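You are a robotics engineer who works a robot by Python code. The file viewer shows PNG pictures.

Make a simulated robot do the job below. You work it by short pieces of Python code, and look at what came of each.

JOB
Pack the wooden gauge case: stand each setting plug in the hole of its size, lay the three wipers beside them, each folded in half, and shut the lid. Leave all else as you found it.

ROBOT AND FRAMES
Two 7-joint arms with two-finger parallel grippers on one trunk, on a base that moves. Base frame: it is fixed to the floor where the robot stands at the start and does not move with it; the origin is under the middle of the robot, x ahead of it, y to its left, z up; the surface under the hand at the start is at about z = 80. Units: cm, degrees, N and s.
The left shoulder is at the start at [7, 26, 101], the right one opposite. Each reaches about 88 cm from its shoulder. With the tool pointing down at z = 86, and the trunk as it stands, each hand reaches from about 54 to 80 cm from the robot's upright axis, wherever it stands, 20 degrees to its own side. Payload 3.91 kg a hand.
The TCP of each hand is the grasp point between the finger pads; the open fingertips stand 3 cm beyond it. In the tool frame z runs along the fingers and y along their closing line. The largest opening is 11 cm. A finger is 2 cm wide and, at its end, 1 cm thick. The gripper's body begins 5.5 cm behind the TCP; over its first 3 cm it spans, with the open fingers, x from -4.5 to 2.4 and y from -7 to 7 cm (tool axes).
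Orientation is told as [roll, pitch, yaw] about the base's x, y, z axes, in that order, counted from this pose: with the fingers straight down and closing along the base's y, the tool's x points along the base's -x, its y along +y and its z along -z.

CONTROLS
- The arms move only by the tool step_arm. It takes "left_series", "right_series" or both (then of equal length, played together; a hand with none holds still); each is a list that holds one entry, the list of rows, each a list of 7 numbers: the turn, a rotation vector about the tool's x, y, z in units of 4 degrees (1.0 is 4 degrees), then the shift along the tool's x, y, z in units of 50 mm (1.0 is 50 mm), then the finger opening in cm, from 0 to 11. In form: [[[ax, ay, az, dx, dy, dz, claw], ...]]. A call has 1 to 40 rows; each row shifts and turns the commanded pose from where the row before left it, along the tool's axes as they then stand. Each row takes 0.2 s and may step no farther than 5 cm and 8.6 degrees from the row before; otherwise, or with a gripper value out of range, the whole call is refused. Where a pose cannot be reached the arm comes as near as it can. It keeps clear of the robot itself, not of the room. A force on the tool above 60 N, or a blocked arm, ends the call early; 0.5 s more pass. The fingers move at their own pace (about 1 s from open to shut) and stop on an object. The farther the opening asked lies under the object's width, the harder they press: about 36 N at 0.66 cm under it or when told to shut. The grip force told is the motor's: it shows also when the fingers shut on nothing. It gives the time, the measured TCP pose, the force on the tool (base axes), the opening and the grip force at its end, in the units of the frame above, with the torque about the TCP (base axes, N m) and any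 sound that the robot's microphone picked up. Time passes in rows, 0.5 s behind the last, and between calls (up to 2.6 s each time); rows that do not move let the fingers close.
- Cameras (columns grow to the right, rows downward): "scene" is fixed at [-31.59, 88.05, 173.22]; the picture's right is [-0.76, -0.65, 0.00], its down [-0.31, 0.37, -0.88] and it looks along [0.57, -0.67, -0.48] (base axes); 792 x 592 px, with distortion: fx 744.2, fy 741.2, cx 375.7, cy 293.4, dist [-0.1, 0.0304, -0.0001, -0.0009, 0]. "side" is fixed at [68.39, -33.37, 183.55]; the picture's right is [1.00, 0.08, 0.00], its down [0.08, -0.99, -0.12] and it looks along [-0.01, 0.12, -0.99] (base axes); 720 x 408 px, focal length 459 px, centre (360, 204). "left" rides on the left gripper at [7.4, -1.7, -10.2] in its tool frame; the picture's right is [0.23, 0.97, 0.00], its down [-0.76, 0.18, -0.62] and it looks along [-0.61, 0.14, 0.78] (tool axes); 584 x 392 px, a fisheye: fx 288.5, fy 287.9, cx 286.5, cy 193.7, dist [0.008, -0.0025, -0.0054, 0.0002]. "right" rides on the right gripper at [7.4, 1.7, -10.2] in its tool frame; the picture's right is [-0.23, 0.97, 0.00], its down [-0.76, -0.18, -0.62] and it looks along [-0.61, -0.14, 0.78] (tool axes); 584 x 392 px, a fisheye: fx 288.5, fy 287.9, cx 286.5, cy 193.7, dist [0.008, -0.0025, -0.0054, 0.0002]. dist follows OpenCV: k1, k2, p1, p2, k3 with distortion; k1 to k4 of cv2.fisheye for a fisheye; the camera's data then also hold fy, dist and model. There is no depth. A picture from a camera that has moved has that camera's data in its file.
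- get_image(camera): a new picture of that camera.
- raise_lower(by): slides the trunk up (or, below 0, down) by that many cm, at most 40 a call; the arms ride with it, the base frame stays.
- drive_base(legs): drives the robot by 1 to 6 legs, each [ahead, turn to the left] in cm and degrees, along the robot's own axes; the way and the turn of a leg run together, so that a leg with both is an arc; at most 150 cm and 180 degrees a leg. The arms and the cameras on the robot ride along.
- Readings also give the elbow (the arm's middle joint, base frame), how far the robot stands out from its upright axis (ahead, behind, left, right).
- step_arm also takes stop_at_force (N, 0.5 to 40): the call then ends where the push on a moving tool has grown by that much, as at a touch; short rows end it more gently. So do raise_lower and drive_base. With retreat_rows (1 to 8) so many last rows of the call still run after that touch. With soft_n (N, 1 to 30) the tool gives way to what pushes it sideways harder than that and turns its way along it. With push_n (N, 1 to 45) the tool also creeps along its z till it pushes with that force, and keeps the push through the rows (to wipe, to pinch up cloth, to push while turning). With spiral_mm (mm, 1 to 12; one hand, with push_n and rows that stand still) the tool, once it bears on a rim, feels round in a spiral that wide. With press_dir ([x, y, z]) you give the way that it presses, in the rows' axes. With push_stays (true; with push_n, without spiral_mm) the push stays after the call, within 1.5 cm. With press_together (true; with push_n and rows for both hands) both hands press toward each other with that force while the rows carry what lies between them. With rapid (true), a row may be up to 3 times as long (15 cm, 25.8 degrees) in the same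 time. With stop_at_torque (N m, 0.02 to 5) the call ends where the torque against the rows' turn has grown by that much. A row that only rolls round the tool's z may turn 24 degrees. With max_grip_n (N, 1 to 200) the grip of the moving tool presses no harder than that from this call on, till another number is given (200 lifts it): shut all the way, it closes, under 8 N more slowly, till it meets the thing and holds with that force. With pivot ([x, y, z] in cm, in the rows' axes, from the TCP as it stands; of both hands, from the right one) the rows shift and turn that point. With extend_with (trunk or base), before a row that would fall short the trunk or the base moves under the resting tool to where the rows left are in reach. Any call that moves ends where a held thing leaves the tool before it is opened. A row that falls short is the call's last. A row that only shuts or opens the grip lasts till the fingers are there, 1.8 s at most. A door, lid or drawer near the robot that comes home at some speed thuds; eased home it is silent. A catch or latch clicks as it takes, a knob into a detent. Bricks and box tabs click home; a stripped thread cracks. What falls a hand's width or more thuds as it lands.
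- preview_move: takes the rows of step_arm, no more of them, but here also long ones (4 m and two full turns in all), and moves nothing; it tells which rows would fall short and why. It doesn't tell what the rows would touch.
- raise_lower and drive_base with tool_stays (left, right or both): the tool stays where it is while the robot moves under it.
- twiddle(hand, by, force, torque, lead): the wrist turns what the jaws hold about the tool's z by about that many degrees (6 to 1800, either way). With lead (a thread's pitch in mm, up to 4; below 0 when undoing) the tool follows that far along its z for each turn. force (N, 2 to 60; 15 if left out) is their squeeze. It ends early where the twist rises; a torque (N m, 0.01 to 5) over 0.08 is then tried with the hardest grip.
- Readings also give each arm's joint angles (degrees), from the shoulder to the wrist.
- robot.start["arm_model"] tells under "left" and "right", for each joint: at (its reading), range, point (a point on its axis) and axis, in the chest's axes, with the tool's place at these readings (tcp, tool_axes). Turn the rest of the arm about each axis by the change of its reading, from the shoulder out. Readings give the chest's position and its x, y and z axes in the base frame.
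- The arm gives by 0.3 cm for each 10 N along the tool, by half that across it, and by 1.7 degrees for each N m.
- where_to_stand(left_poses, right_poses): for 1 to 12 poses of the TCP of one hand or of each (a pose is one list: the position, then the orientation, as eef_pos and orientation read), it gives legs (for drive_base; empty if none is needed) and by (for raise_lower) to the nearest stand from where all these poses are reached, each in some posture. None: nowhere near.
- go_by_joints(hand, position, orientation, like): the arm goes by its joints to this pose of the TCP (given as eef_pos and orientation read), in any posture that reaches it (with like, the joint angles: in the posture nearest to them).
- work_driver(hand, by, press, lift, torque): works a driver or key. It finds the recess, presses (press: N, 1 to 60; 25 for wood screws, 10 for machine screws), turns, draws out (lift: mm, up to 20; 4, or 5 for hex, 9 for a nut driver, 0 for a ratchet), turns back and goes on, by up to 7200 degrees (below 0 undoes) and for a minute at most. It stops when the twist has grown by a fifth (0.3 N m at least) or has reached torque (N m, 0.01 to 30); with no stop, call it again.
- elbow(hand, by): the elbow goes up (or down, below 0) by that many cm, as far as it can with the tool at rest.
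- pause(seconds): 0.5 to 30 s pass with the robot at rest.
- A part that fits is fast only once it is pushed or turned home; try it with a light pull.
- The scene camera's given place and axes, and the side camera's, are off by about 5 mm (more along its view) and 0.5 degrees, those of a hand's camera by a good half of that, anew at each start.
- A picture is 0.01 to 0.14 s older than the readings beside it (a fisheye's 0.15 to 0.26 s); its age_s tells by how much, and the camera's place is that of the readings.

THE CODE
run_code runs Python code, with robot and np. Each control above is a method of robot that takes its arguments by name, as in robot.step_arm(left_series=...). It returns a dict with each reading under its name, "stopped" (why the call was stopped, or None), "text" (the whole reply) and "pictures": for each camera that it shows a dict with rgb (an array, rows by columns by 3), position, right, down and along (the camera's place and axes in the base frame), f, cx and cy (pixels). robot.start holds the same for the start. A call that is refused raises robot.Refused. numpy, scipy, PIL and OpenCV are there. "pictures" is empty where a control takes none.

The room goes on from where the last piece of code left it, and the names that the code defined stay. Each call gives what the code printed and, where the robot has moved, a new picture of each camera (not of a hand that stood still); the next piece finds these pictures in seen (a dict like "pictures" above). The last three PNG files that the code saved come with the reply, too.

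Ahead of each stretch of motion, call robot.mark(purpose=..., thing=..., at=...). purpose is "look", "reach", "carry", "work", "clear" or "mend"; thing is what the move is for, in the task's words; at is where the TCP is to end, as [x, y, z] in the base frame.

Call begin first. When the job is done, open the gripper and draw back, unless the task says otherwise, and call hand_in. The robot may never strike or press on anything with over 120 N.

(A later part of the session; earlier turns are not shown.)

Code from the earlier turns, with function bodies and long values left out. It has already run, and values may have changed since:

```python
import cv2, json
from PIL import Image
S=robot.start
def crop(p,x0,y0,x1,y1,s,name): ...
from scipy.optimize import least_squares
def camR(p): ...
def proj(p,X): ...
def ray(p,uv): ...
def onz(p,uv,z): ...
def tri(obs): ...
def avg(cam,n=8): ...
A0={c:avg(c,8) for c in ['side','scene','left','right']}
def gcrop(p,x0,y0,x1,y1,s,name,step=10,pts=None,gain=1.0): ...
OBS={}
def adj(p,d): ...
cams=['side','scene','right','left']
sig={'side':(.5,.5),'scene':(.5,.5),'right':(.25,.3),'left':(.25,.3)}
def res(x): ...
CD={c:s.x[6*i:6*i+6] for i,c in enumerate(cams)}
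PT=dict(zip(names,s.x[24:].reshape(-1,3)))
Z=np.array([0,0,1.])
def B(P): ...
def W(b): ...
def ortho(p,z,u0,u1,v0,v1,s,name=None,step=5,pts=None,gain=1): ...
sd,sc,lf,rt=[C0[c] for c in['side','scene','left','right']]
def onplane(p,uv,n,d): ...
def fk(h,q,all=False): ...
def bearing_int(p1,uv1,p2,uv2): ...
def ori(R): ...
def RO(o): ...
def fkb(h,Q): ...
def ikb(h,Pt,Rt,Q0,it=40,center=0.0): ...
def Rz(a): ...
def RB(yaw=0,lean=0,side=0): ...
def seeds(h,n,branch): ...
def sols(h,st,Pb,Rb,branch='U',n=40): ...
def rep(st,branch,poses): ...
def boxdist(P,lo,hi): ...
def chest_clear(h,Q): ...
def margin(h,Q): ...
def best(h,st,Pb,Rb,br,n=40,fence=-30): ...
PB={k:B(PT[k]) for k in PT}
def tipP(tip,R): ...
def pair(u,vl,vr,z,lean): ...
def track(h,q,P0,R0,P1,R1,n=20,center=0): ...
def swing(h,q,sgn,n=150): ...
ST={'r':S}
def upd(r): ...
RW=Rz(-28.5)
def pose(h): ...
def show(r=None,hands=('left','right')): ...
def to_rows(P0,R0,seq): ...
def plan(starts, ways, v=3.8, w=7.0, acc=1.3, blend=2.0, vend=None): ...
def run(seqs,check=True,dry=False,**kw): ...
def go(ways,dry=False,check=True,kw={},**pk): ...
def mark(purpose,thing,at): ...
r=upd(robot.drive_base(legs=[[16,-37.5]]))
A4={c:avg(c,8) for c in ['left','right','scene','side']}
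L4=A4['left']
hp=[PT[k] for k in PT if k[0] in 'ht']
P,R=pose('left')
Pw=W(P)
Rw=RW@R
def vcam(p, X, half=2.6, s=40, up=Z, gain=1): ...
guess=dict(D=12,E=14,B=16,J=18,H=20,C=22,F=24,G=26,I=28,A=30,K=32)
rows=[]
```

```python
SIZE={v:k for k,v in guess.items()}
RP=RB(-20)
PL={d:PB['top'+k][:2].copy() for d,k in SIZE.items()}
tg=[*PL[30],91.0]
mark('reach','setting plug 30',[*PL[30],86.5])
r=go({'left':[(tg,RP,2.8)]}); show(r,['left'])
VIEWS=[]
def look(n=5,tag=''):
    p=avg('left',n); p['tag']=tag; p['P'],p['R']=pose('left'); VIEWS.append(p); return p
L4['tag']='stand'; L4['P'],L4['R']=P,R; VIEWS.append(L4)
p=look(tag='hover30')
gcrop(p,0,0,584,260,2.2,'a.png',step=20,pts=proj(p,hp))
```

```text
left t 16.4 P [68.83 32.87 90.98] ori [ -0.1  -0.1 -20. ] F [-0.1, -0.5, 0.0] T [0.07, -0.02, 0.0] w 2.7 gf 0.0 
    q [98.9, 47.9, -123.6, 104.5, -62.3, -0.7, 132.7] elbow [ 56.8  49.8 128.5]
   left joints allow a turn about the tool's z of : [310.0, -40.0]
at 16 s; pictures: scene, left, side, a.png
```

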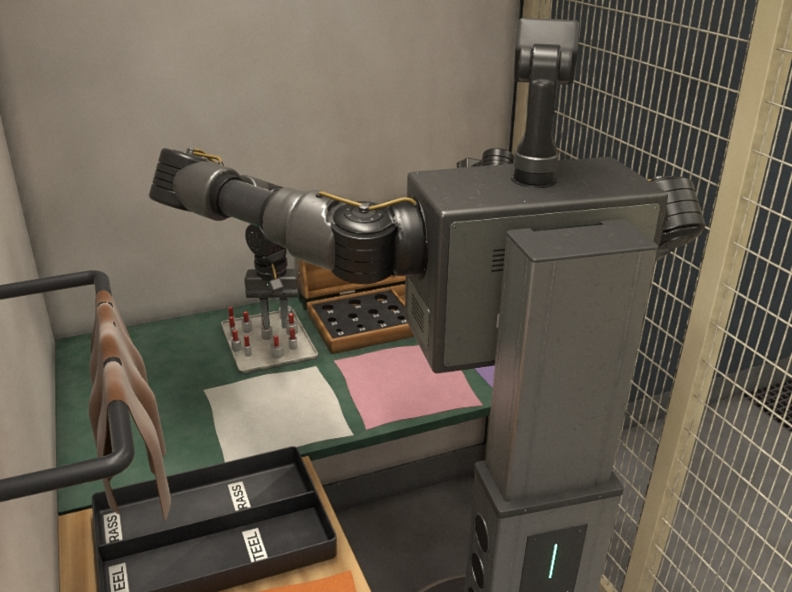

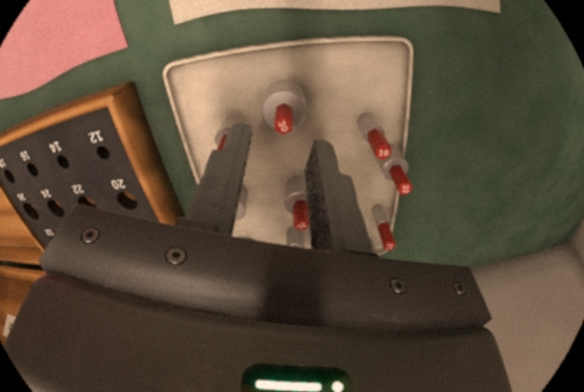

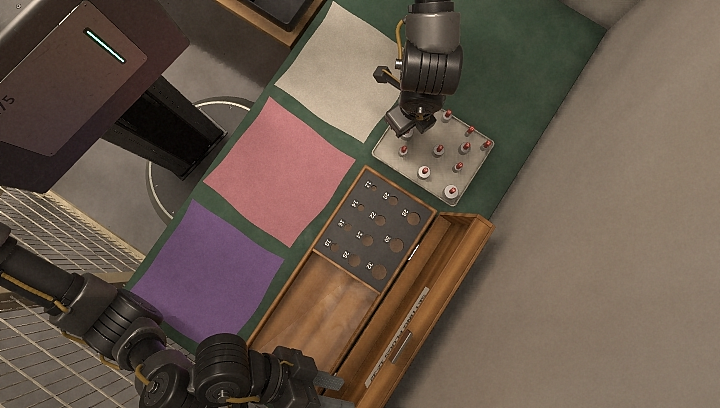

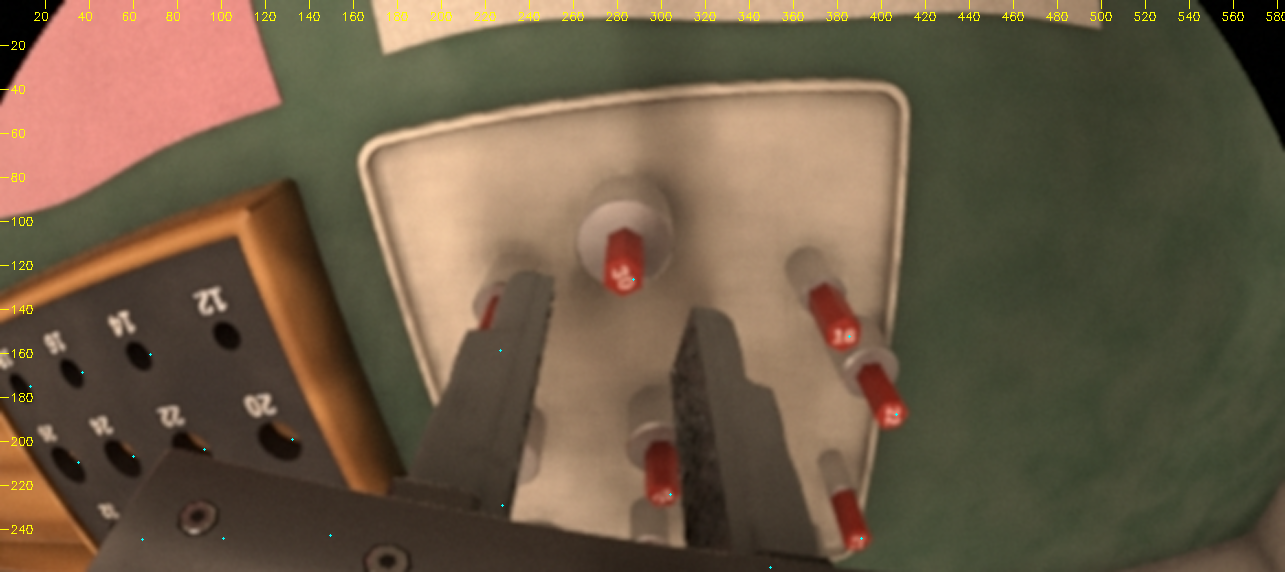

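```python
def toolpts(p,X): return W(p['P']+np.array(X,float)@p['R'].T)
w=ST['r']['left_gripper_width']/2
fp=[[x,y,z] for x in(-1,1) for y in(-w,w) for z in(3,1,-1)]+[[1,w+1,3],[1,-w-1,3]]
gcrop(p,210,70,360,200,8,'a.png',pts=proj(p,toolpts(p,fp)))
gcrop(p,0,100,160,240,7,'b.png')
gcrop(p,340,100,430,260,7,'c.png')
```

```text
at 16 s; pictures: a.png, b.png, c.png
```

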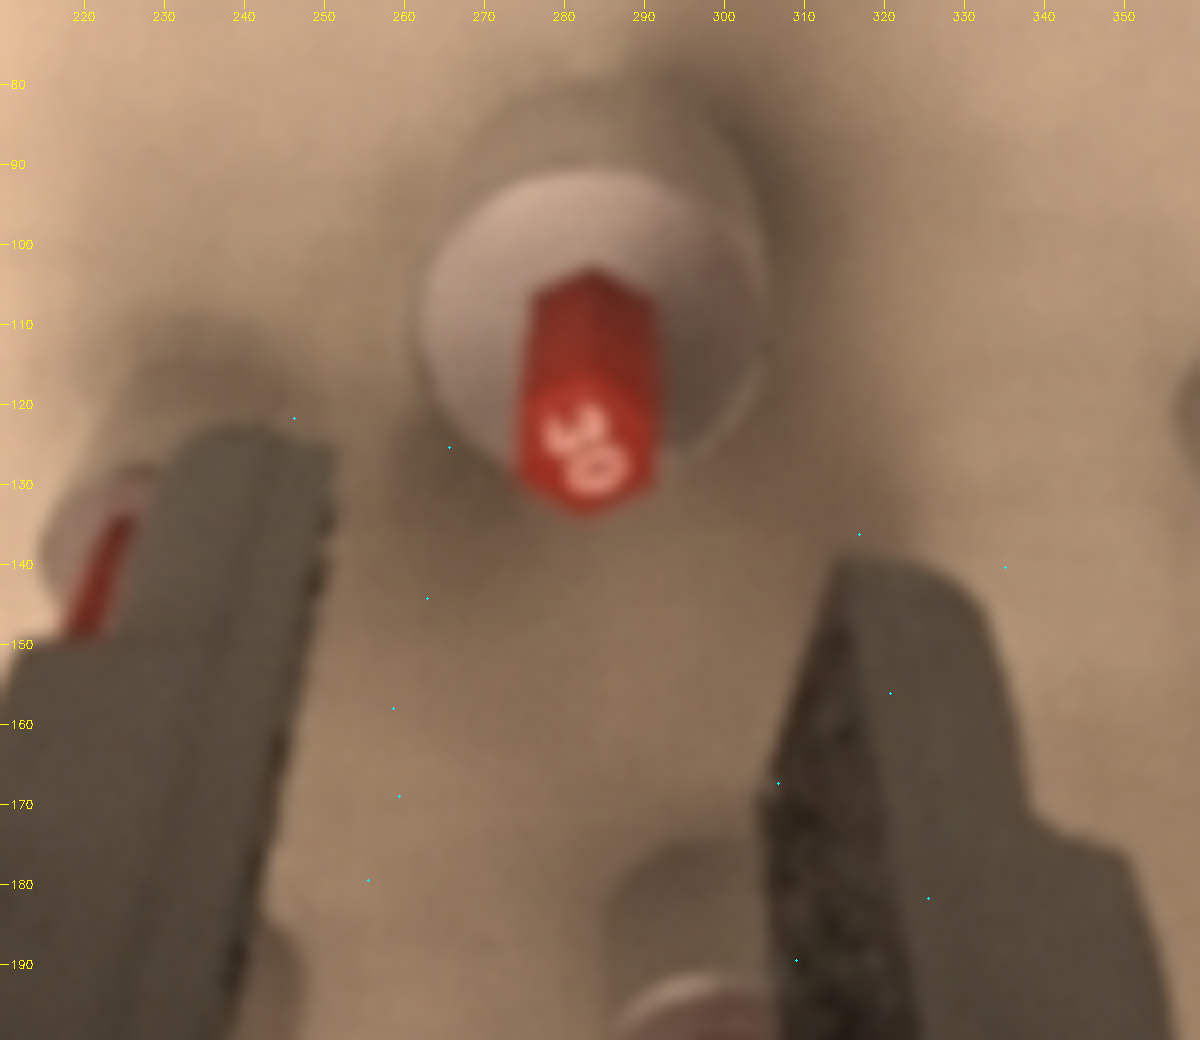

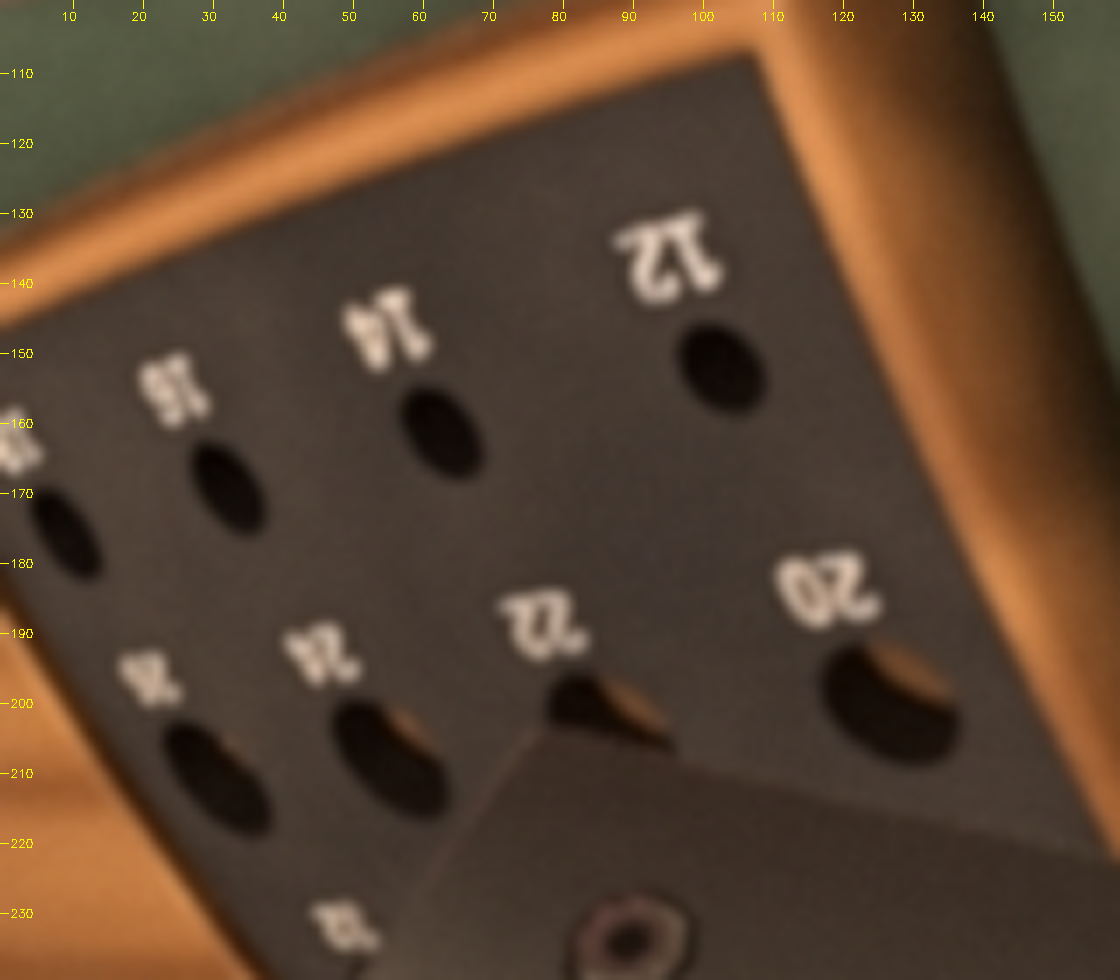

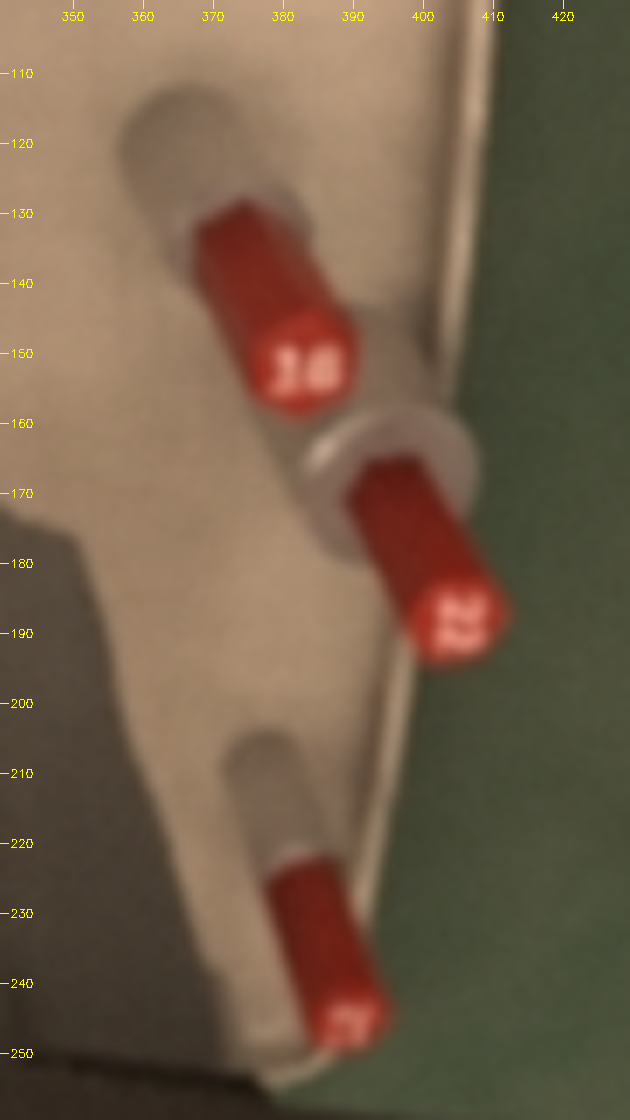

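```python
def tiles(p,cs,half,s,name,gain=1.6,pts=None):
    ims=[]
    for (x,y) in cs:
        x0,y0=max(int(x)-half,0),max(int(y)-half,0)
        gcrop(p,x0,y0,x0+2*half,y0+2*half,s,'_t.png',step=5 if s>=10 else 10,gain=gain,pts=pts); ims.append(np.array(Image.open('_t.png')))
    n=3 if len(ims)>4 else 2
    while len(ims)%n: ims.append(ims[0]*0)
    Image.fromarray(np.vstack([np.hstack(ims[i:i+n]) for i in range(0,len(ims),n)])).save(name)
tiles(L4,[(90,236),(176,256),(398,286),(460,288),(168,124),(385,170)],18,11,'a.png')
tiles(A0['left'],[(228,170),(97,79),(350,47),(77,68),(168,124),(385,170)],18,11,'b.png')
tiles(p,[(127,47),(174,24),(500,12),(108,107),(300,222),(384,170)],12,16,'c.png',gain=1.2)
```

```text
at 16 s; pictures: b.png, _t.png, c.png
```

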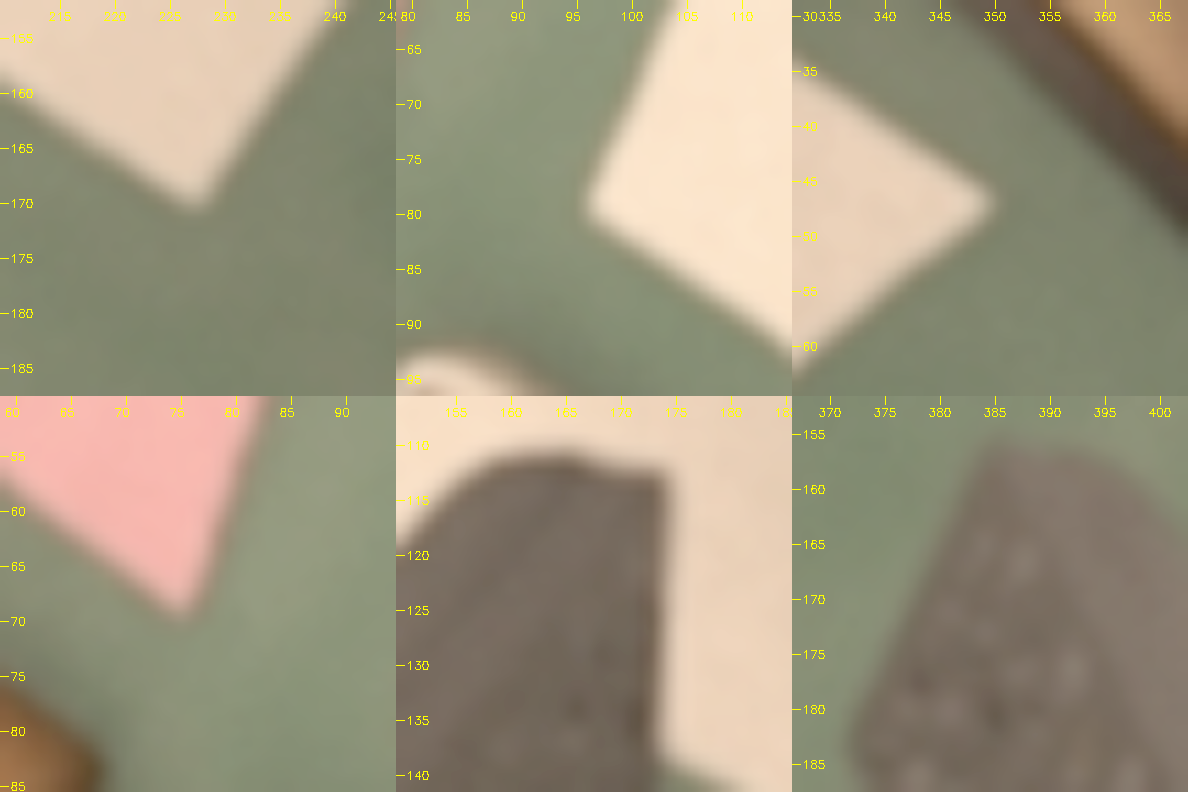

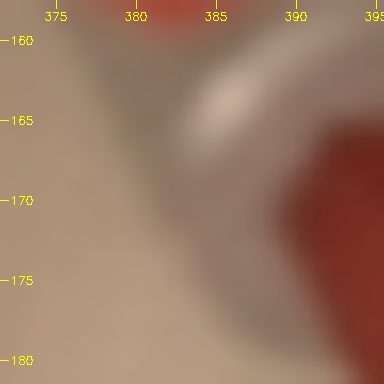

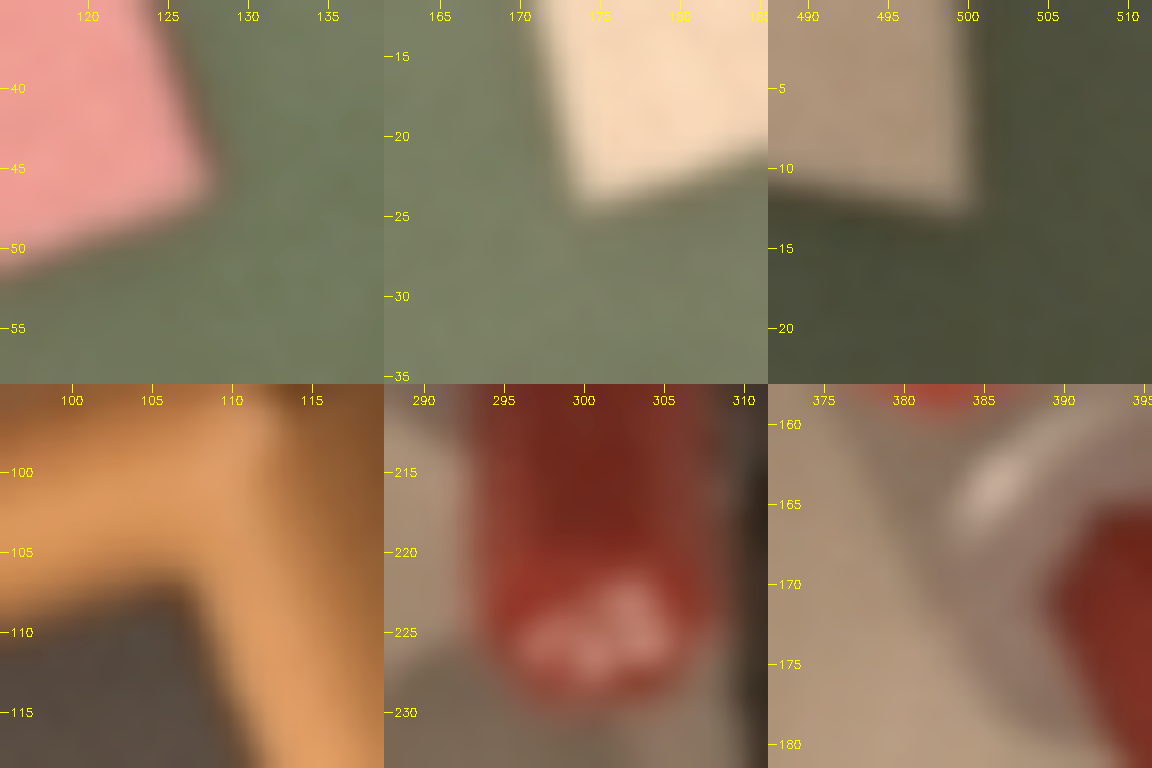

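```python
def gcrop(p,x0,y0,x1,y1,s,name=None,step=10,pts=None,gain=1.0,lines=None):
    im=p['rgb'] if isinstance(p,dict) else p
    c=cv2.resize(np.ascontiguousarray(im[y0:y1,x0:x1]),None,fx=s,fy=s,interpolation=cv2.INTER_CUBIC)
    if gain!=1: c=np.clip(255*(c/255.)**(1/gain),0,255).astype(np.uint8)
    f=lambda v,o:int(round((v-o+.5)*s-.5))
    if step:
        for x in range((x0//step+1)*step,x1,step):
            cv2.line(c,(f(x,x0),0),(f(x,x0),8),(255,255,0),1); cv2.putText(c,str(x),(f(x,x0)-12,20),0,.38,(255,255,0),1)
        for y in range((y0//step+1)*step,y1,step):
            cv2.line(c,(0,f(y,y0)),(8,f(y,y0)),(255,255,0),1); cv2.putText(c,str(y),(10,f(y,y0)+4),0,.38,(255,255,0),1)
    if pts is not None:
        for u,v in pts:
            if abs(u)<3000 and abs(v)<3000: cv2.circle(c,(f(u,x0),f(v,y0)),1,(0,255,255),-1)
    if name: Image.fromarray(c).save(name)
    return c
def tiles(p,cs,half,s,name,gain=1.6,pts=None):
    ims=[]; H,Wd=p['rgb'].shape[:2]
    for (x,y) in cs:
        x0,y0=min(max(int(x)-half,0),Wd-2*half),min(max(int(y)-half,0),H-2*half)
        ims.append(gcrop(p,x0,y0,x0+2*half,y0+2*half,s,None,step=5 if s>=10 else 10,gain=gain,pts=pts))
    n=3 if len(ims)>4 else 2
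    while len(ims)%n: ims.append(ims[0]*0)
    Image.fromarray(np.vstack([np.hstack(ims[i:i+n]) for i in range(0,len(ims),n)])).save(name)
def darkc(p,c,r=3.2):
    g=np.mean([v['rgbf'] for v in p],0).mean(2); c=np.array(c,float)
    for i in range(10):
        x0,y0=int(round(c[0])),int(round(c[1])); yy,xx=np.mgrid[y0-5:y0+6,x0-5:x0+6]; v=g[yy,xx]; m=np.clip(r-np.hypot(xx-c[0],yy-c[1])+.5,0,1)
        w=np.maximum(np.percentile(v[m>.5],70)-v,0)*m; c=np.array([(w*xx).sum(),(w*yy).sum()])/w.sum()
    return c
scr=[darkc([L4,p,A0['left']],c) for c in[(90,235),(176,255),(398,285),(460,287)]]; print(scr)
tiles(L4,scr,12,14,'a.png',pts=scr)
# nominal camera in the tool frame
def camtool(p,P,R): Rw=RW@R; return Rw.T@(p['position']-W(P)), camR(p)@Rw
for v in VIEWS: print(camtool(v,v['P'],v['R'])[0])
print(camtool(A0['left'],B(np.array(S['left_eef_pos'])),RW.T@RO(S['left_orientation']))[0])
```

```text
[array([ 89.343, 234.153]), array([175.649, 254.487]), array([398.08 , 284.627]), array([459.607, 287.176])]
[  7.326  -1.742 -10.34 ]
[  7.308  -1.734 -10.33 ]
[  7.34  -1.76 -10.34]
at 16 s; pictures: a.png
```

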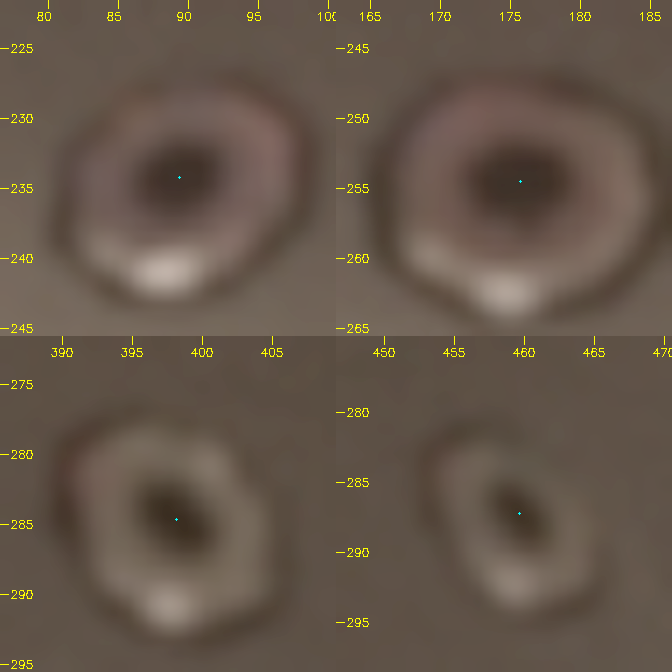

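```python
for h in('left','right'):
    A0[h]['P'],A0[h]['R']=B(np.array(S[h+'_eef_pos'])),RW.T@RO(S[h+'_orientation'])
H30=VIEWS[1]
def he(p,d):
    Rw=RW@p['R']; return adj(p,np.r_[Rw@d[:3],Rw@d[3:6]])
OB=[]
for n,dd in OBS.items():
    for c,uv in dd.items():
        if c!='left': OB.append((n,c,A0[c],uv,.5))
for n,uv in dict(wFL=(227.7,171.3),wFR=(95.3,79.7),wNL=(350.7,47),pFL=(75.7,70.3)).items(): OB.append((n,'left',A0['left'],uv,.7))
for n,uv in dict(pFL=(128.5,47.5),wFR=(173.5,25.3),wFL=(500.5,13.2),topA=(283.2,125.3),topB=(382.7,151.5),topC=(404.6,188.3),topD=(389.2,245.7),topG=(300.4,224.2),h12=(102.7,152.3),h14=(62.7,161.4),h16=(32.1,169.3),h18=(9.1,176),h20=(126.9,200.3),h24=(55.3,208.1),h26=(30.7,210.9)).items(): OB.append((n,'left',H30,uv,.45))
for n,uv in dict(h26=(185.8,33.4),h24=(229.3,33.3),h22=(275.1,34.9),h20=(321.1,39.8),h32=(194.1,80.1),h30=(249.8,81.4),h28=(307.4,85.9),topH=(423.3,24.6),topA=(456.8,20.8),topB=(490.9,53.4),topC=(494.6,79.9),topI=(399.8,74.8),topG=(442.6,85.1),topK=(381.4,129.8),topJ=(423.6,124.3),topF=(455.1,123.3),topD=(477.9,120.6),topE=(462.4,149.1)).items(): OB.append((n,'left',L4,uv,.45))
OB.append(('h12','side',A0['side'],(373.6,187.6),.5))
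PT['h12']=W(np.array([69.63,18.03,83.2]))
FING=[((1,-1,10.98),(174.6,111.8)),((-1,-1,10.98),(173.3,138.3)),((1,1,10.98),(384.7,155)),((-1,1,10.98),(370.8,183)),((1,-1,2.7),(251.3,124.7)),((1,1,2.7),(314,138.8)),((-1,1,2.7),(304,168.5))]
def ba(verbose=True):
    global CD,PT,HE
    names=sorted({o[0] for o in OB}); idx={n:i for i,n in enumerate(names)}
    vs={}
    for o_ in OB: vs.setdefault(id(o_[2]),(o_[1],o_[2],[]))[2].append(o_)
    lv=[k for k,v in vs.items() if v[1]=='left']; nl=len(lv)
    def unpack(x): return {c:x[6*i:6*i+6] for i,c in enumerate(cams)},x[24:31],x[31:31+6*nl].reshape(-1,6),x[31+6*nl:].reshape(-1,3)
    def res(x,pr=False):
        D,e,dv,X=unpack(x); r=[]
        for c in cams: r+=list(D[c][:3]/sig[c][0])+list(D[c][3:]/sig[c][1])
        r+=list((dv/[.04,.04,.04,.05,.05,.05]).ravel())
        for k,(c,pp,os) in vs.items():
            q=he(pp,D[c]) if c in('left','right') else adj(pp,D[c])
            if c=='left': q=adj(q,dv[lv.index(k)])
            d=proj(q,X[[idx[o[0]] for o in os]])-np.array([o[3] for o in os]); r+=list((d/np.array([o[4] for o in os])[:,None]).ravel())
            if pr: print(c,pp.get('tag'),'rms',np.sqrt((d**2).mean()).round(2),'max',np.abs(d).max().round(1))
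        q=he(H30,D['left']); gap,zt,xw,sx,sz,y1,y2=e
        f=proj(q,toolpts(H30,[[a*xw,b*(w/2+gap),zt] for (a,b,w),uv in FING]))-np.array([uv for _,uv in FING]); r+=list(f.ravel()/.7)
        g=proj(q,toolpts(H30,[[sx,y,sz] for y in(-y1,-y2,y2,y1)]))-np.array(scr); r+=list(g.ravel()/.4)
        if pr: print('fing',f.round(1).tolist(),'screws',g.round(1).tolist())
        r+=[gap/.3,(zt-3)/.15,(xw-1)/.1]
        for ch,s_ in(('wpu',.1),('h',.02),('t',.04)):
            z=X[[i for i,n in enumerate(names) if n[0] in ch]][:,2]; r+=list((z-z.mean())/s_)
        return np.array(r)
    x0=np.r_[np.zeros(24),[.1,3,1,2.4,-6,5,2.5],np.zeros(6*nl),np.array([PT[n] for n in names]).ravel()]
    s=least_squares(res,x0,loss='soft_l1'); D,e,dv,X=unpack(s.x); res(s.x,True)
    CD=D; HE=D['left']; PT.update(dict(zip(names,X)))
    print(D,e,dv)
    if verbose:
        for n in names: print(n,B(PT[n]),end='; ')
ba()
```

```text
Traceback (most recent call last):
  File "code27", line 47, in <module>
    ba()
    ~~^^
  File "code27", line 42, in ba
    s=least_squares(res,x0,loss='soft_l1'); D,e,dv,X=unpack(s.x); res(s.x,True)
  File "code27", line 30, in res
    if c=='left': q=adj(q,dv[lv.index(k)])
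                             ~~~~~~~~^^^
ValueError: 140602649632384 is not in list
at 16 s; pictures: none, as the robot has not moved
```

```python
def ba(verbose=True):
    global CD,PT,HE
    names=sorted({o[0] for o in OB}); idx={n:i for i,n in enumerate(names)}
    vs={}
    for o_ in OB: vs.setdefault(id(o_[2]),(o_[1],o_[2],[]))[2].append(o_)
    lv=[k for k,v in vs.items() if v[0]=='left']; nl=len(lv)
    def unpack(x): return {c:x[6*i:6*i+6] for i,c in enumerate(cams)},x[24:31],x[31:31+6*nl].reshape(-1,6),x[31+6*nl:].reshape(-1,3)
    def res(x,pr=False):
        D,e,dv,X=unpack(x); r=[]
        for c in cams: r+=list(D[c][:3]/sig[c][0])+list(D[c][3:]/sig[c][1])
        r+=list((dv/[.04,.04,.04,.05,.05,.05]).ravel())
        for k,(c,pp,os) in vs.items():
            q=he(pp,D[c]) if c in('left','right') else adj(pp,D[c])
            if c=='left': q=adj(q,dv[lv.index(k)])
            d=proj(q,X[[idx[o[0]] for o in os]])-np.array([o[3] for o in os]); r+=list((d/np.array([o[4] for o in os])[:,None]).ravel())
            if pr: print(c,pp.get('tag'),'rms',np.sqrt((d**2).mean()).round(2),'max',np.abs(d).max().round(1))
        q=he(H30,D['left']); gap,zt,xw,sx,sz,y1,y2=e
        f=proj(q,toolpts(H30,[[a*xw,b*(w/2+gap),zt] for (a,b,w),uv in FING]))-np.array([uv for _,uv in FING]); r+=list(f.ravel()/.7)
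        g=proj(q,toolpts(H30,[[sx,y,sz] for y in(-y1,-y2,y2,y1)]))-np.array(scr); r+=list(g.ravel()/.4)
        if pr: print('fing',f.round(1).tolist(),'screws',g.round(1).tolist())
        r+=[gap/.3,(zt-3)/.15,(xw-1)/.1]
        for ch,s_ in(('wpu',.1),('h',.02),('t',.04)):
            z=X[[i for i,n in enumerate(names) if n[0] in ch]][:,2]; r+=list((z-z.mean())/s_)
        return np.array(r)
    x0=np.r_[np.zeros(24),[.1,3,1,2.4,-6,5,2.5],np.zeros(6*nl),np.array([PT[n] for n in names]).ravel()]
    s=least_squares(res,x0,loss='soft_l1'); D,e,dv,X=unpack(s.x); res(s.x,True)
    CD=D; HE=D['left']; PT.update(dict(zip(names,X)))
    print(D,e,dv)
    if verbose:
        for n in names: print(n,B(PT[n]),end='; ')
ba()
```

```text
side None rms 0.2 max 0.4
scene None rms 0.27 max 1.0
right None rms 0.2 max 0.6
left None rms 0.36 max 0.7
left hover30 rms 0.13 max 0.4
left stand rms 0.14 max 0.3
fing [[-0.4, -0.1], [-0.2, 5.7], [-0.3, 0.0], [0.4, -0.6], [0.5, 0.4], [0.0, -0.8], [0.2, -0.2]] screws [[-0.1, -0.1], [0.1, 0.1], [0.2, -0.1], [-0.2, -0.0]]
{'side': array([-0.373, -0.215, -0.314,  0.118, -0.029,  0.174]), 'scene': array([ 0.391, -0.2  , -0.204,  0.034, -0.176,  0.02 ]), 'right': array([-0.08 ,  0.166, -0.362, -0.049,  0.065, -0.077]), 'left': array([ 0.084,  0.371, -0.021, -0.06 ,  0.195, -0.166])} [ 0.292  3.042  0.978  2.472 -6.721  4.689  2.574] [[-0.002  0.011 -0.013  0.017  0.008  0.007]
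 [-0.015  0.001 -0.007  0.     0.013  0.027]
 [ 0.015 -0.013  0.018 -0.004 -0.016 -0.05 ]]
cBR [ 84.319 -31.492  83.784]; cFR [ 65.015 -30.754  84.365]; h12 [69.411 18.219 83.612]; h14 [69.409 13.032 83.61 ]; h16 [69.415  7.856 83.613]; h18 [69.424  2.703 83.612]; h20 [74.505 18.223 83.608]; h22 [74.499 13.037 83.612]; h24 [74.506  7.87  83.612]; h26 [74.491  2.725 83.61 ]; h28 [80.3   17.335 83.612]; h30 [80.321 10.459 83.612]; h32 [80.365  3.598 83.611]; pFL [62.307 21.969 80.626]; pFR [61.02  -2.823 80.603]; pNL [37.131 23.518 80.643]; topA [68.527 33.076 85.813]; topB [70.918 39.192 85.821]; topC [74.109 41.118 85.833]; topD [80.263 40.714 85.837]; topE [84.918 39.988 85.831]; topF [81.381 37.104 85.83 ]; topG [76.739 33.379 85.809]; topH [70.266 28.893 85.824]; topI [76.702 27.419 85.834]; topJ [82.361 32.419 85.832]; topK [84.016 26.938 85.826]; uFL [61.427 -5.529 80.628]; uFR [ 61.858 -30.33   80.627]; wFL [61.629 51.011 80.634]; wFR [61.686 26.041 80.629]; wNL [36.315 51.147 80.62 ]; wNR [36.531 26.415 80.646];
at 16 s; pictures: none, as the robot has not moved
```

```python
OB_=OB; FING=[f for i,f in enumerate(FING) if i!=1]; ba(False)
def circ(c,r,z,n=48): a=np.linspace(0,2*np.pi,n,endpoint=False); return W(np.c_[c[0]+r*np.cos(a),c[1]+r*np.sin(a),np.full(n,z)])
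def refresh():
    global PL,HO,ZP,ZT
    PL={d:B(PT['top'+k])[:2] for d,k in SIZE.items()}; HO={d:B(PT['h%d'%d])[:2] for d in SIZE}
    ZP=np.mean([PT['h%d'%d][2] for d in SIZE]); ZT=np.mean([PT['top'+k][2] for k in guess])
refresh(); print(ZP,ZT,PL[30])
q=he(H30,HE)
for z in (83.0,83.2,83.4): print(z,proj(q,W(np.r_[PL[30],z])),proj(q,W(np.r_[PL[22],z])))
pts=np.vstack([proj(q,circ(PL[d],d/20,z)) for d in(30,16,22,12) for z in (80.8,83.2)])
gcrop(q,250,70,420,260,6,'a.png',pts=pts)
s_=adj(A0['scene'],CD['scene'])
gcrop(s_,220,295,310,365,12,'b.png',pts=np.vstack([proj(s_,circ(PL[d],d/20,z,24)) for d in(30,16,22,20,26) for z in (80.8,83.2)]))
```

```text
side None rms 0.2 max 0.4
scene None rms 0.27 max 1.0
right None rms 0.2 max 0.6
left None rms 0.37 max 0.8
left hover30 rms 0.13 max 0.4
left stand rms 0.14 max 0.3
fing [[-0.5, -0.0], [-0.2, 0.0], [0.3, -0.2], [0.5, 0.5], [0.0, -0.8], [0.1, 0.3]] screws [[-0.1, -0.0], [0.1, 0.2], [0.1, -0.1], [-0.2, -0.0]]
{'side': array([-0.38 , -0.209, -0.323,  0.118, -0.028,  0.162]), 'scene': array([ 0.395, -0.183, -0.207,  0.039, -0.177,  0.012]), 'right': array([-0.074,  0.174, -0.352, -0.051,  0.067, -0.066]), 'left': array([ 0.092,  0.374, -0.01 , -0.063,  0.19 , -0.148])} [ 0.291  3.037  0.992  2.484 -6.715  4.684  2.571] [[-0.     0.012 -0.013  0.018  0.006  0.008]
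 [-0.014 -0.    -0.007 -0.     0.013  0.029]
 [ 0.012 -0.014  0.018 -0.004 -0.014 -0.048]]
83.6006434298991 85.81608930801289 [68.524 33.079]
83.0 [[283.438 107.813]] [[393.39  166.192]]
83.2 [[283.408 108.896]] [[394.128 167.589]]
83.4 [[283.377 110.   ]] [[394.874 169.006]]
at 16 s; pictures: a.png, b.png
```

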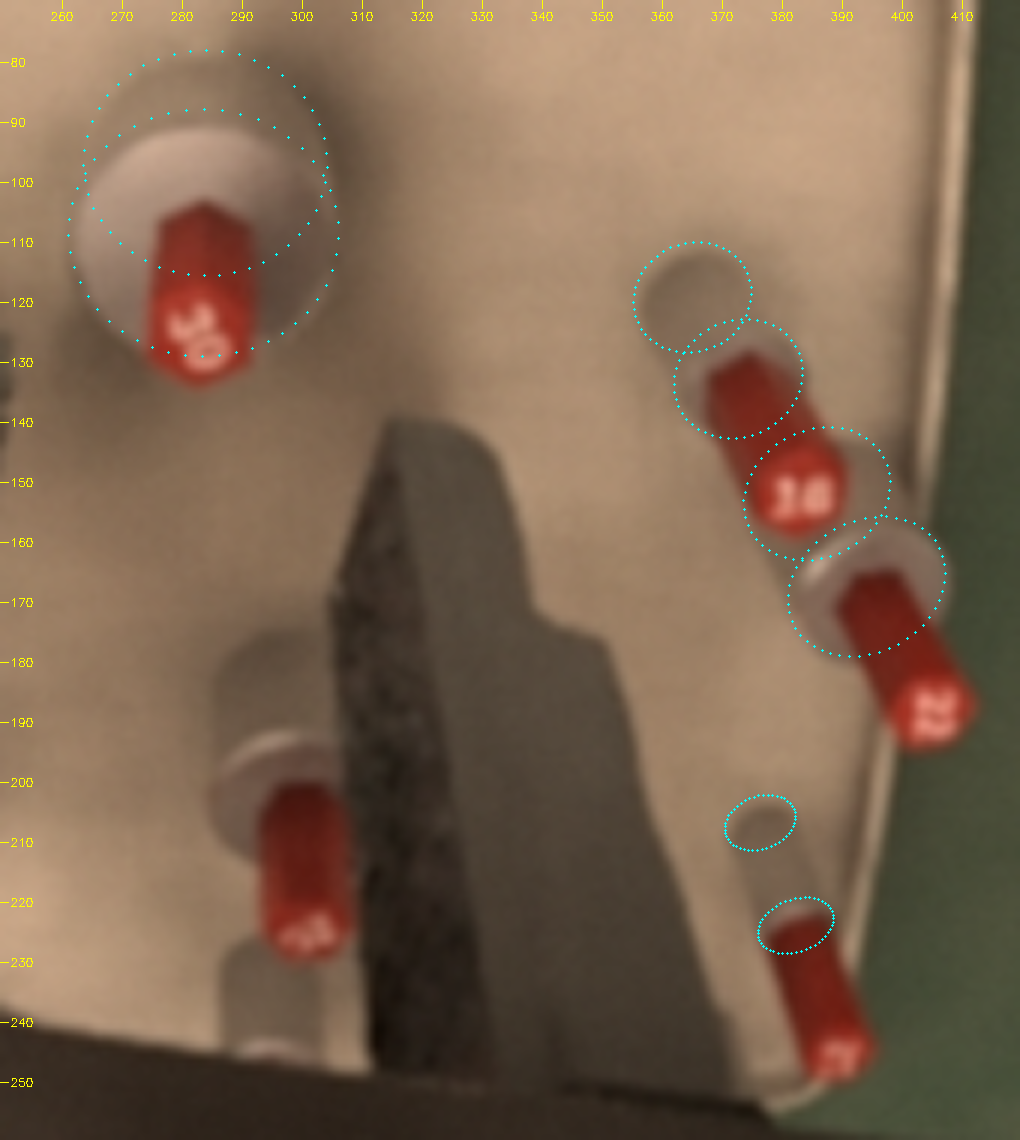

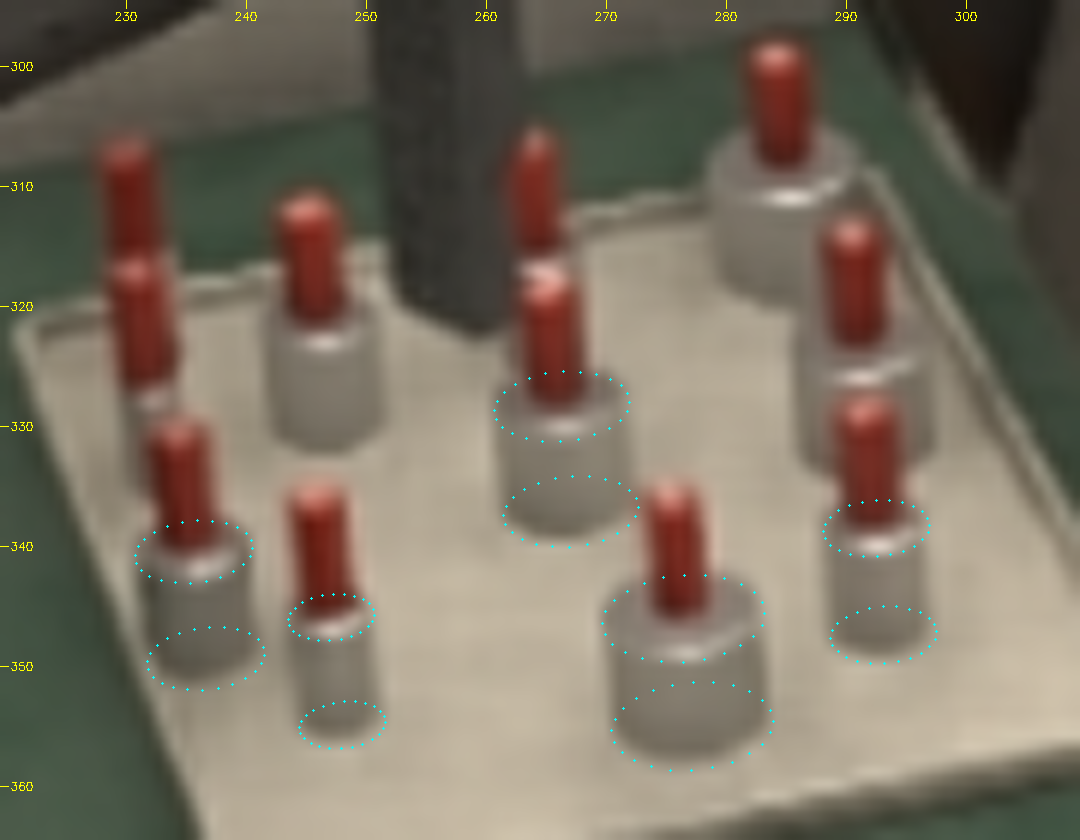

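```python
ZG=86.9
mark('reach','setting plug 30',[*PL[30],ZG])
seq=plan({'left':(*pose('left'),2.8)},{'left':[([*PL[30],89.3],RP,2.8),([*PL[30],ZG],RP,2.8)]},v=2,acc=.8,blend=.5)['left']
seq+=[(seq[-1][0],RP,2.8),(seq[-1][0],RP,0.3)]
r=run({'left':seq}); show(r,['left'])
p=look(tag='grip30'); q=he(p,HE)
gcrop(q,210,90,370,250,6,'a.png',pts=np.vstack([proj(q,circ(PL[30],1.5,z)) for z in (80.85,83.4)]))
```

```text
left t 18.3 P [68.52 33.08 86.88] ori [ -0.1   0.  -20. ] F [0.1, 0.0, 0.2] T [0.02, 0.0, 0.01] w 1.1 gf 31.1 
    q [93.3, 47.2, -123.8, 101.5, -58.7, -3.7, 130.6] elbow [ 57.2  49.5 125.9]
   left_mean force : [-0.04, -0.02, 0.03]
   right_mean force : [-0.34, 0.03, -0.1]
   left joints allow a turn about the tool's z of : [310.0, -40.0]
at 18 s; pictures: scene, left, side, a.png
```

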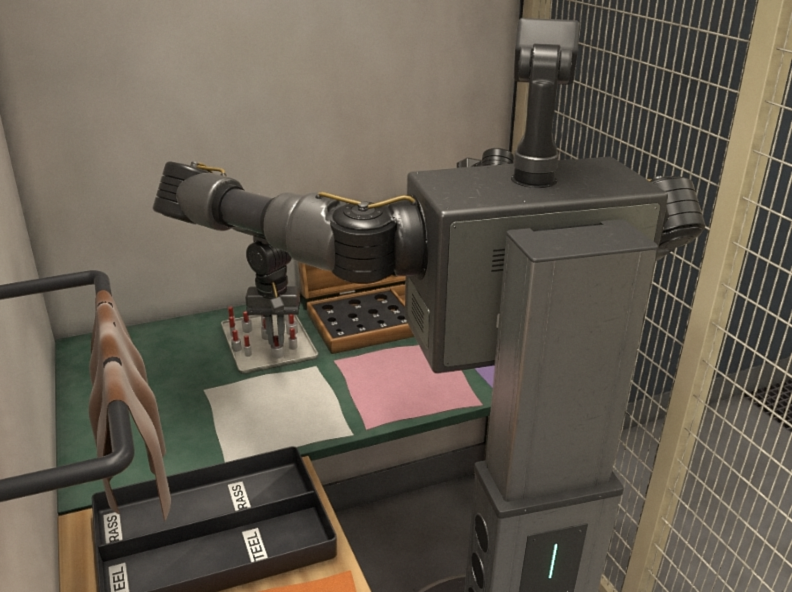

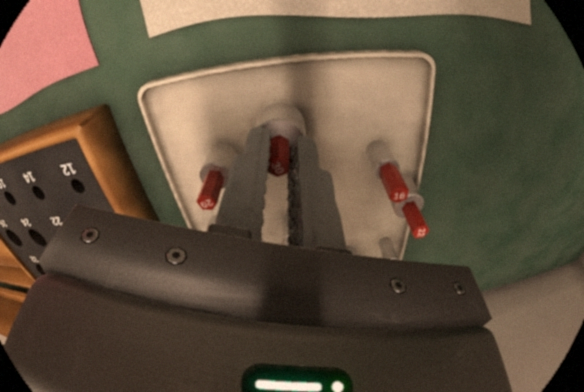

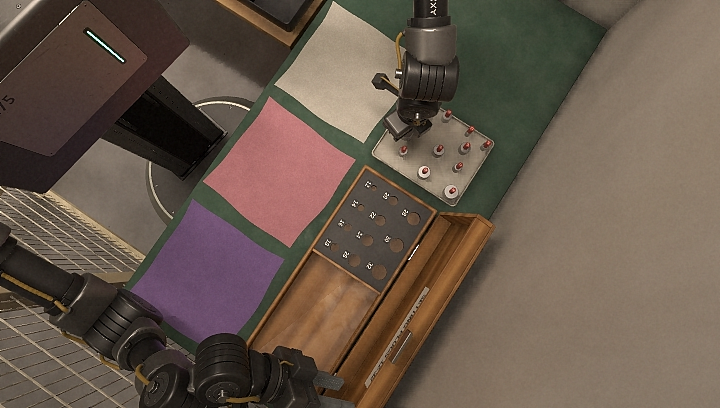

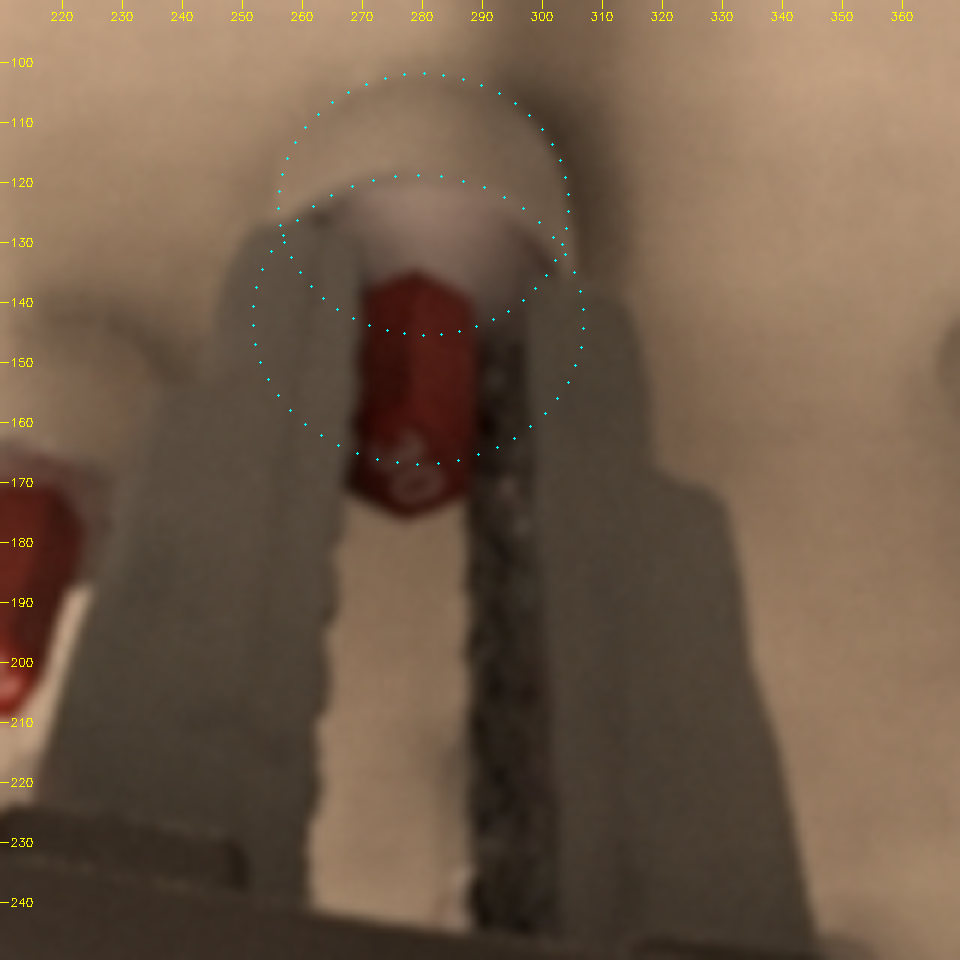

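```python
ZC=93.2; ZH=91.0
def carry(d,tgt=None,zh=ZH):
    P,R=pose('left'); t=HO[d] if tgt is None else tgt
    dv=np.array(t)-P[:2]; dv/=np.linalg.norm(dv)
    mark('carry','setting plug %d'%d,[*t,87.3])
    return go({'left':[([*P[:2],ZC+.4],RP,.3),([*(t-dv*1.0),ZC],RP,.3),([*t,zh],RP,.3)]},blend=1.5)
r=carry(30); show(r,['left'])
p=look(tag='over30'); q=he(p,HE)
def heldpts(p,d,off=(0,0),zs=(3.5,6.05),n=36):
    a=np.linspace(0,2*np.pi,n,endpoint=False)
    return np.vstack([toolpts(p,np.c_[off[0]+d/20*np.cos(a),off[1]+d/20*np.sin(a),np.full(n,z)]) for z in zs])
gcrop(q,150,0,420,200,4.6,'a.png',pts=np.vstack([proj(q,circ(HO[d],d/20+.04,ZP,24)) for d in HO]+[proj(q,heldpts(p,30))]),gain=1.3)
```

```text
left t 21.2 P [80.38 10.43 90.82] ori [  0.4   0.1 -19.9] F [-0.2, -0.4, -1.4] T [0.05, -0.01, 0.0] w 1.1 gf 30.9 
    q [92.4, 9.1, -119.8, 61.7, -65.0, 15.4, 133.5] elbow [ 64.1  25.6 126. ]
   left joints allow a turn about the tool's z of : [320.0, -50.0]
at 21 s; pictures: scene, left, side, a.png
```

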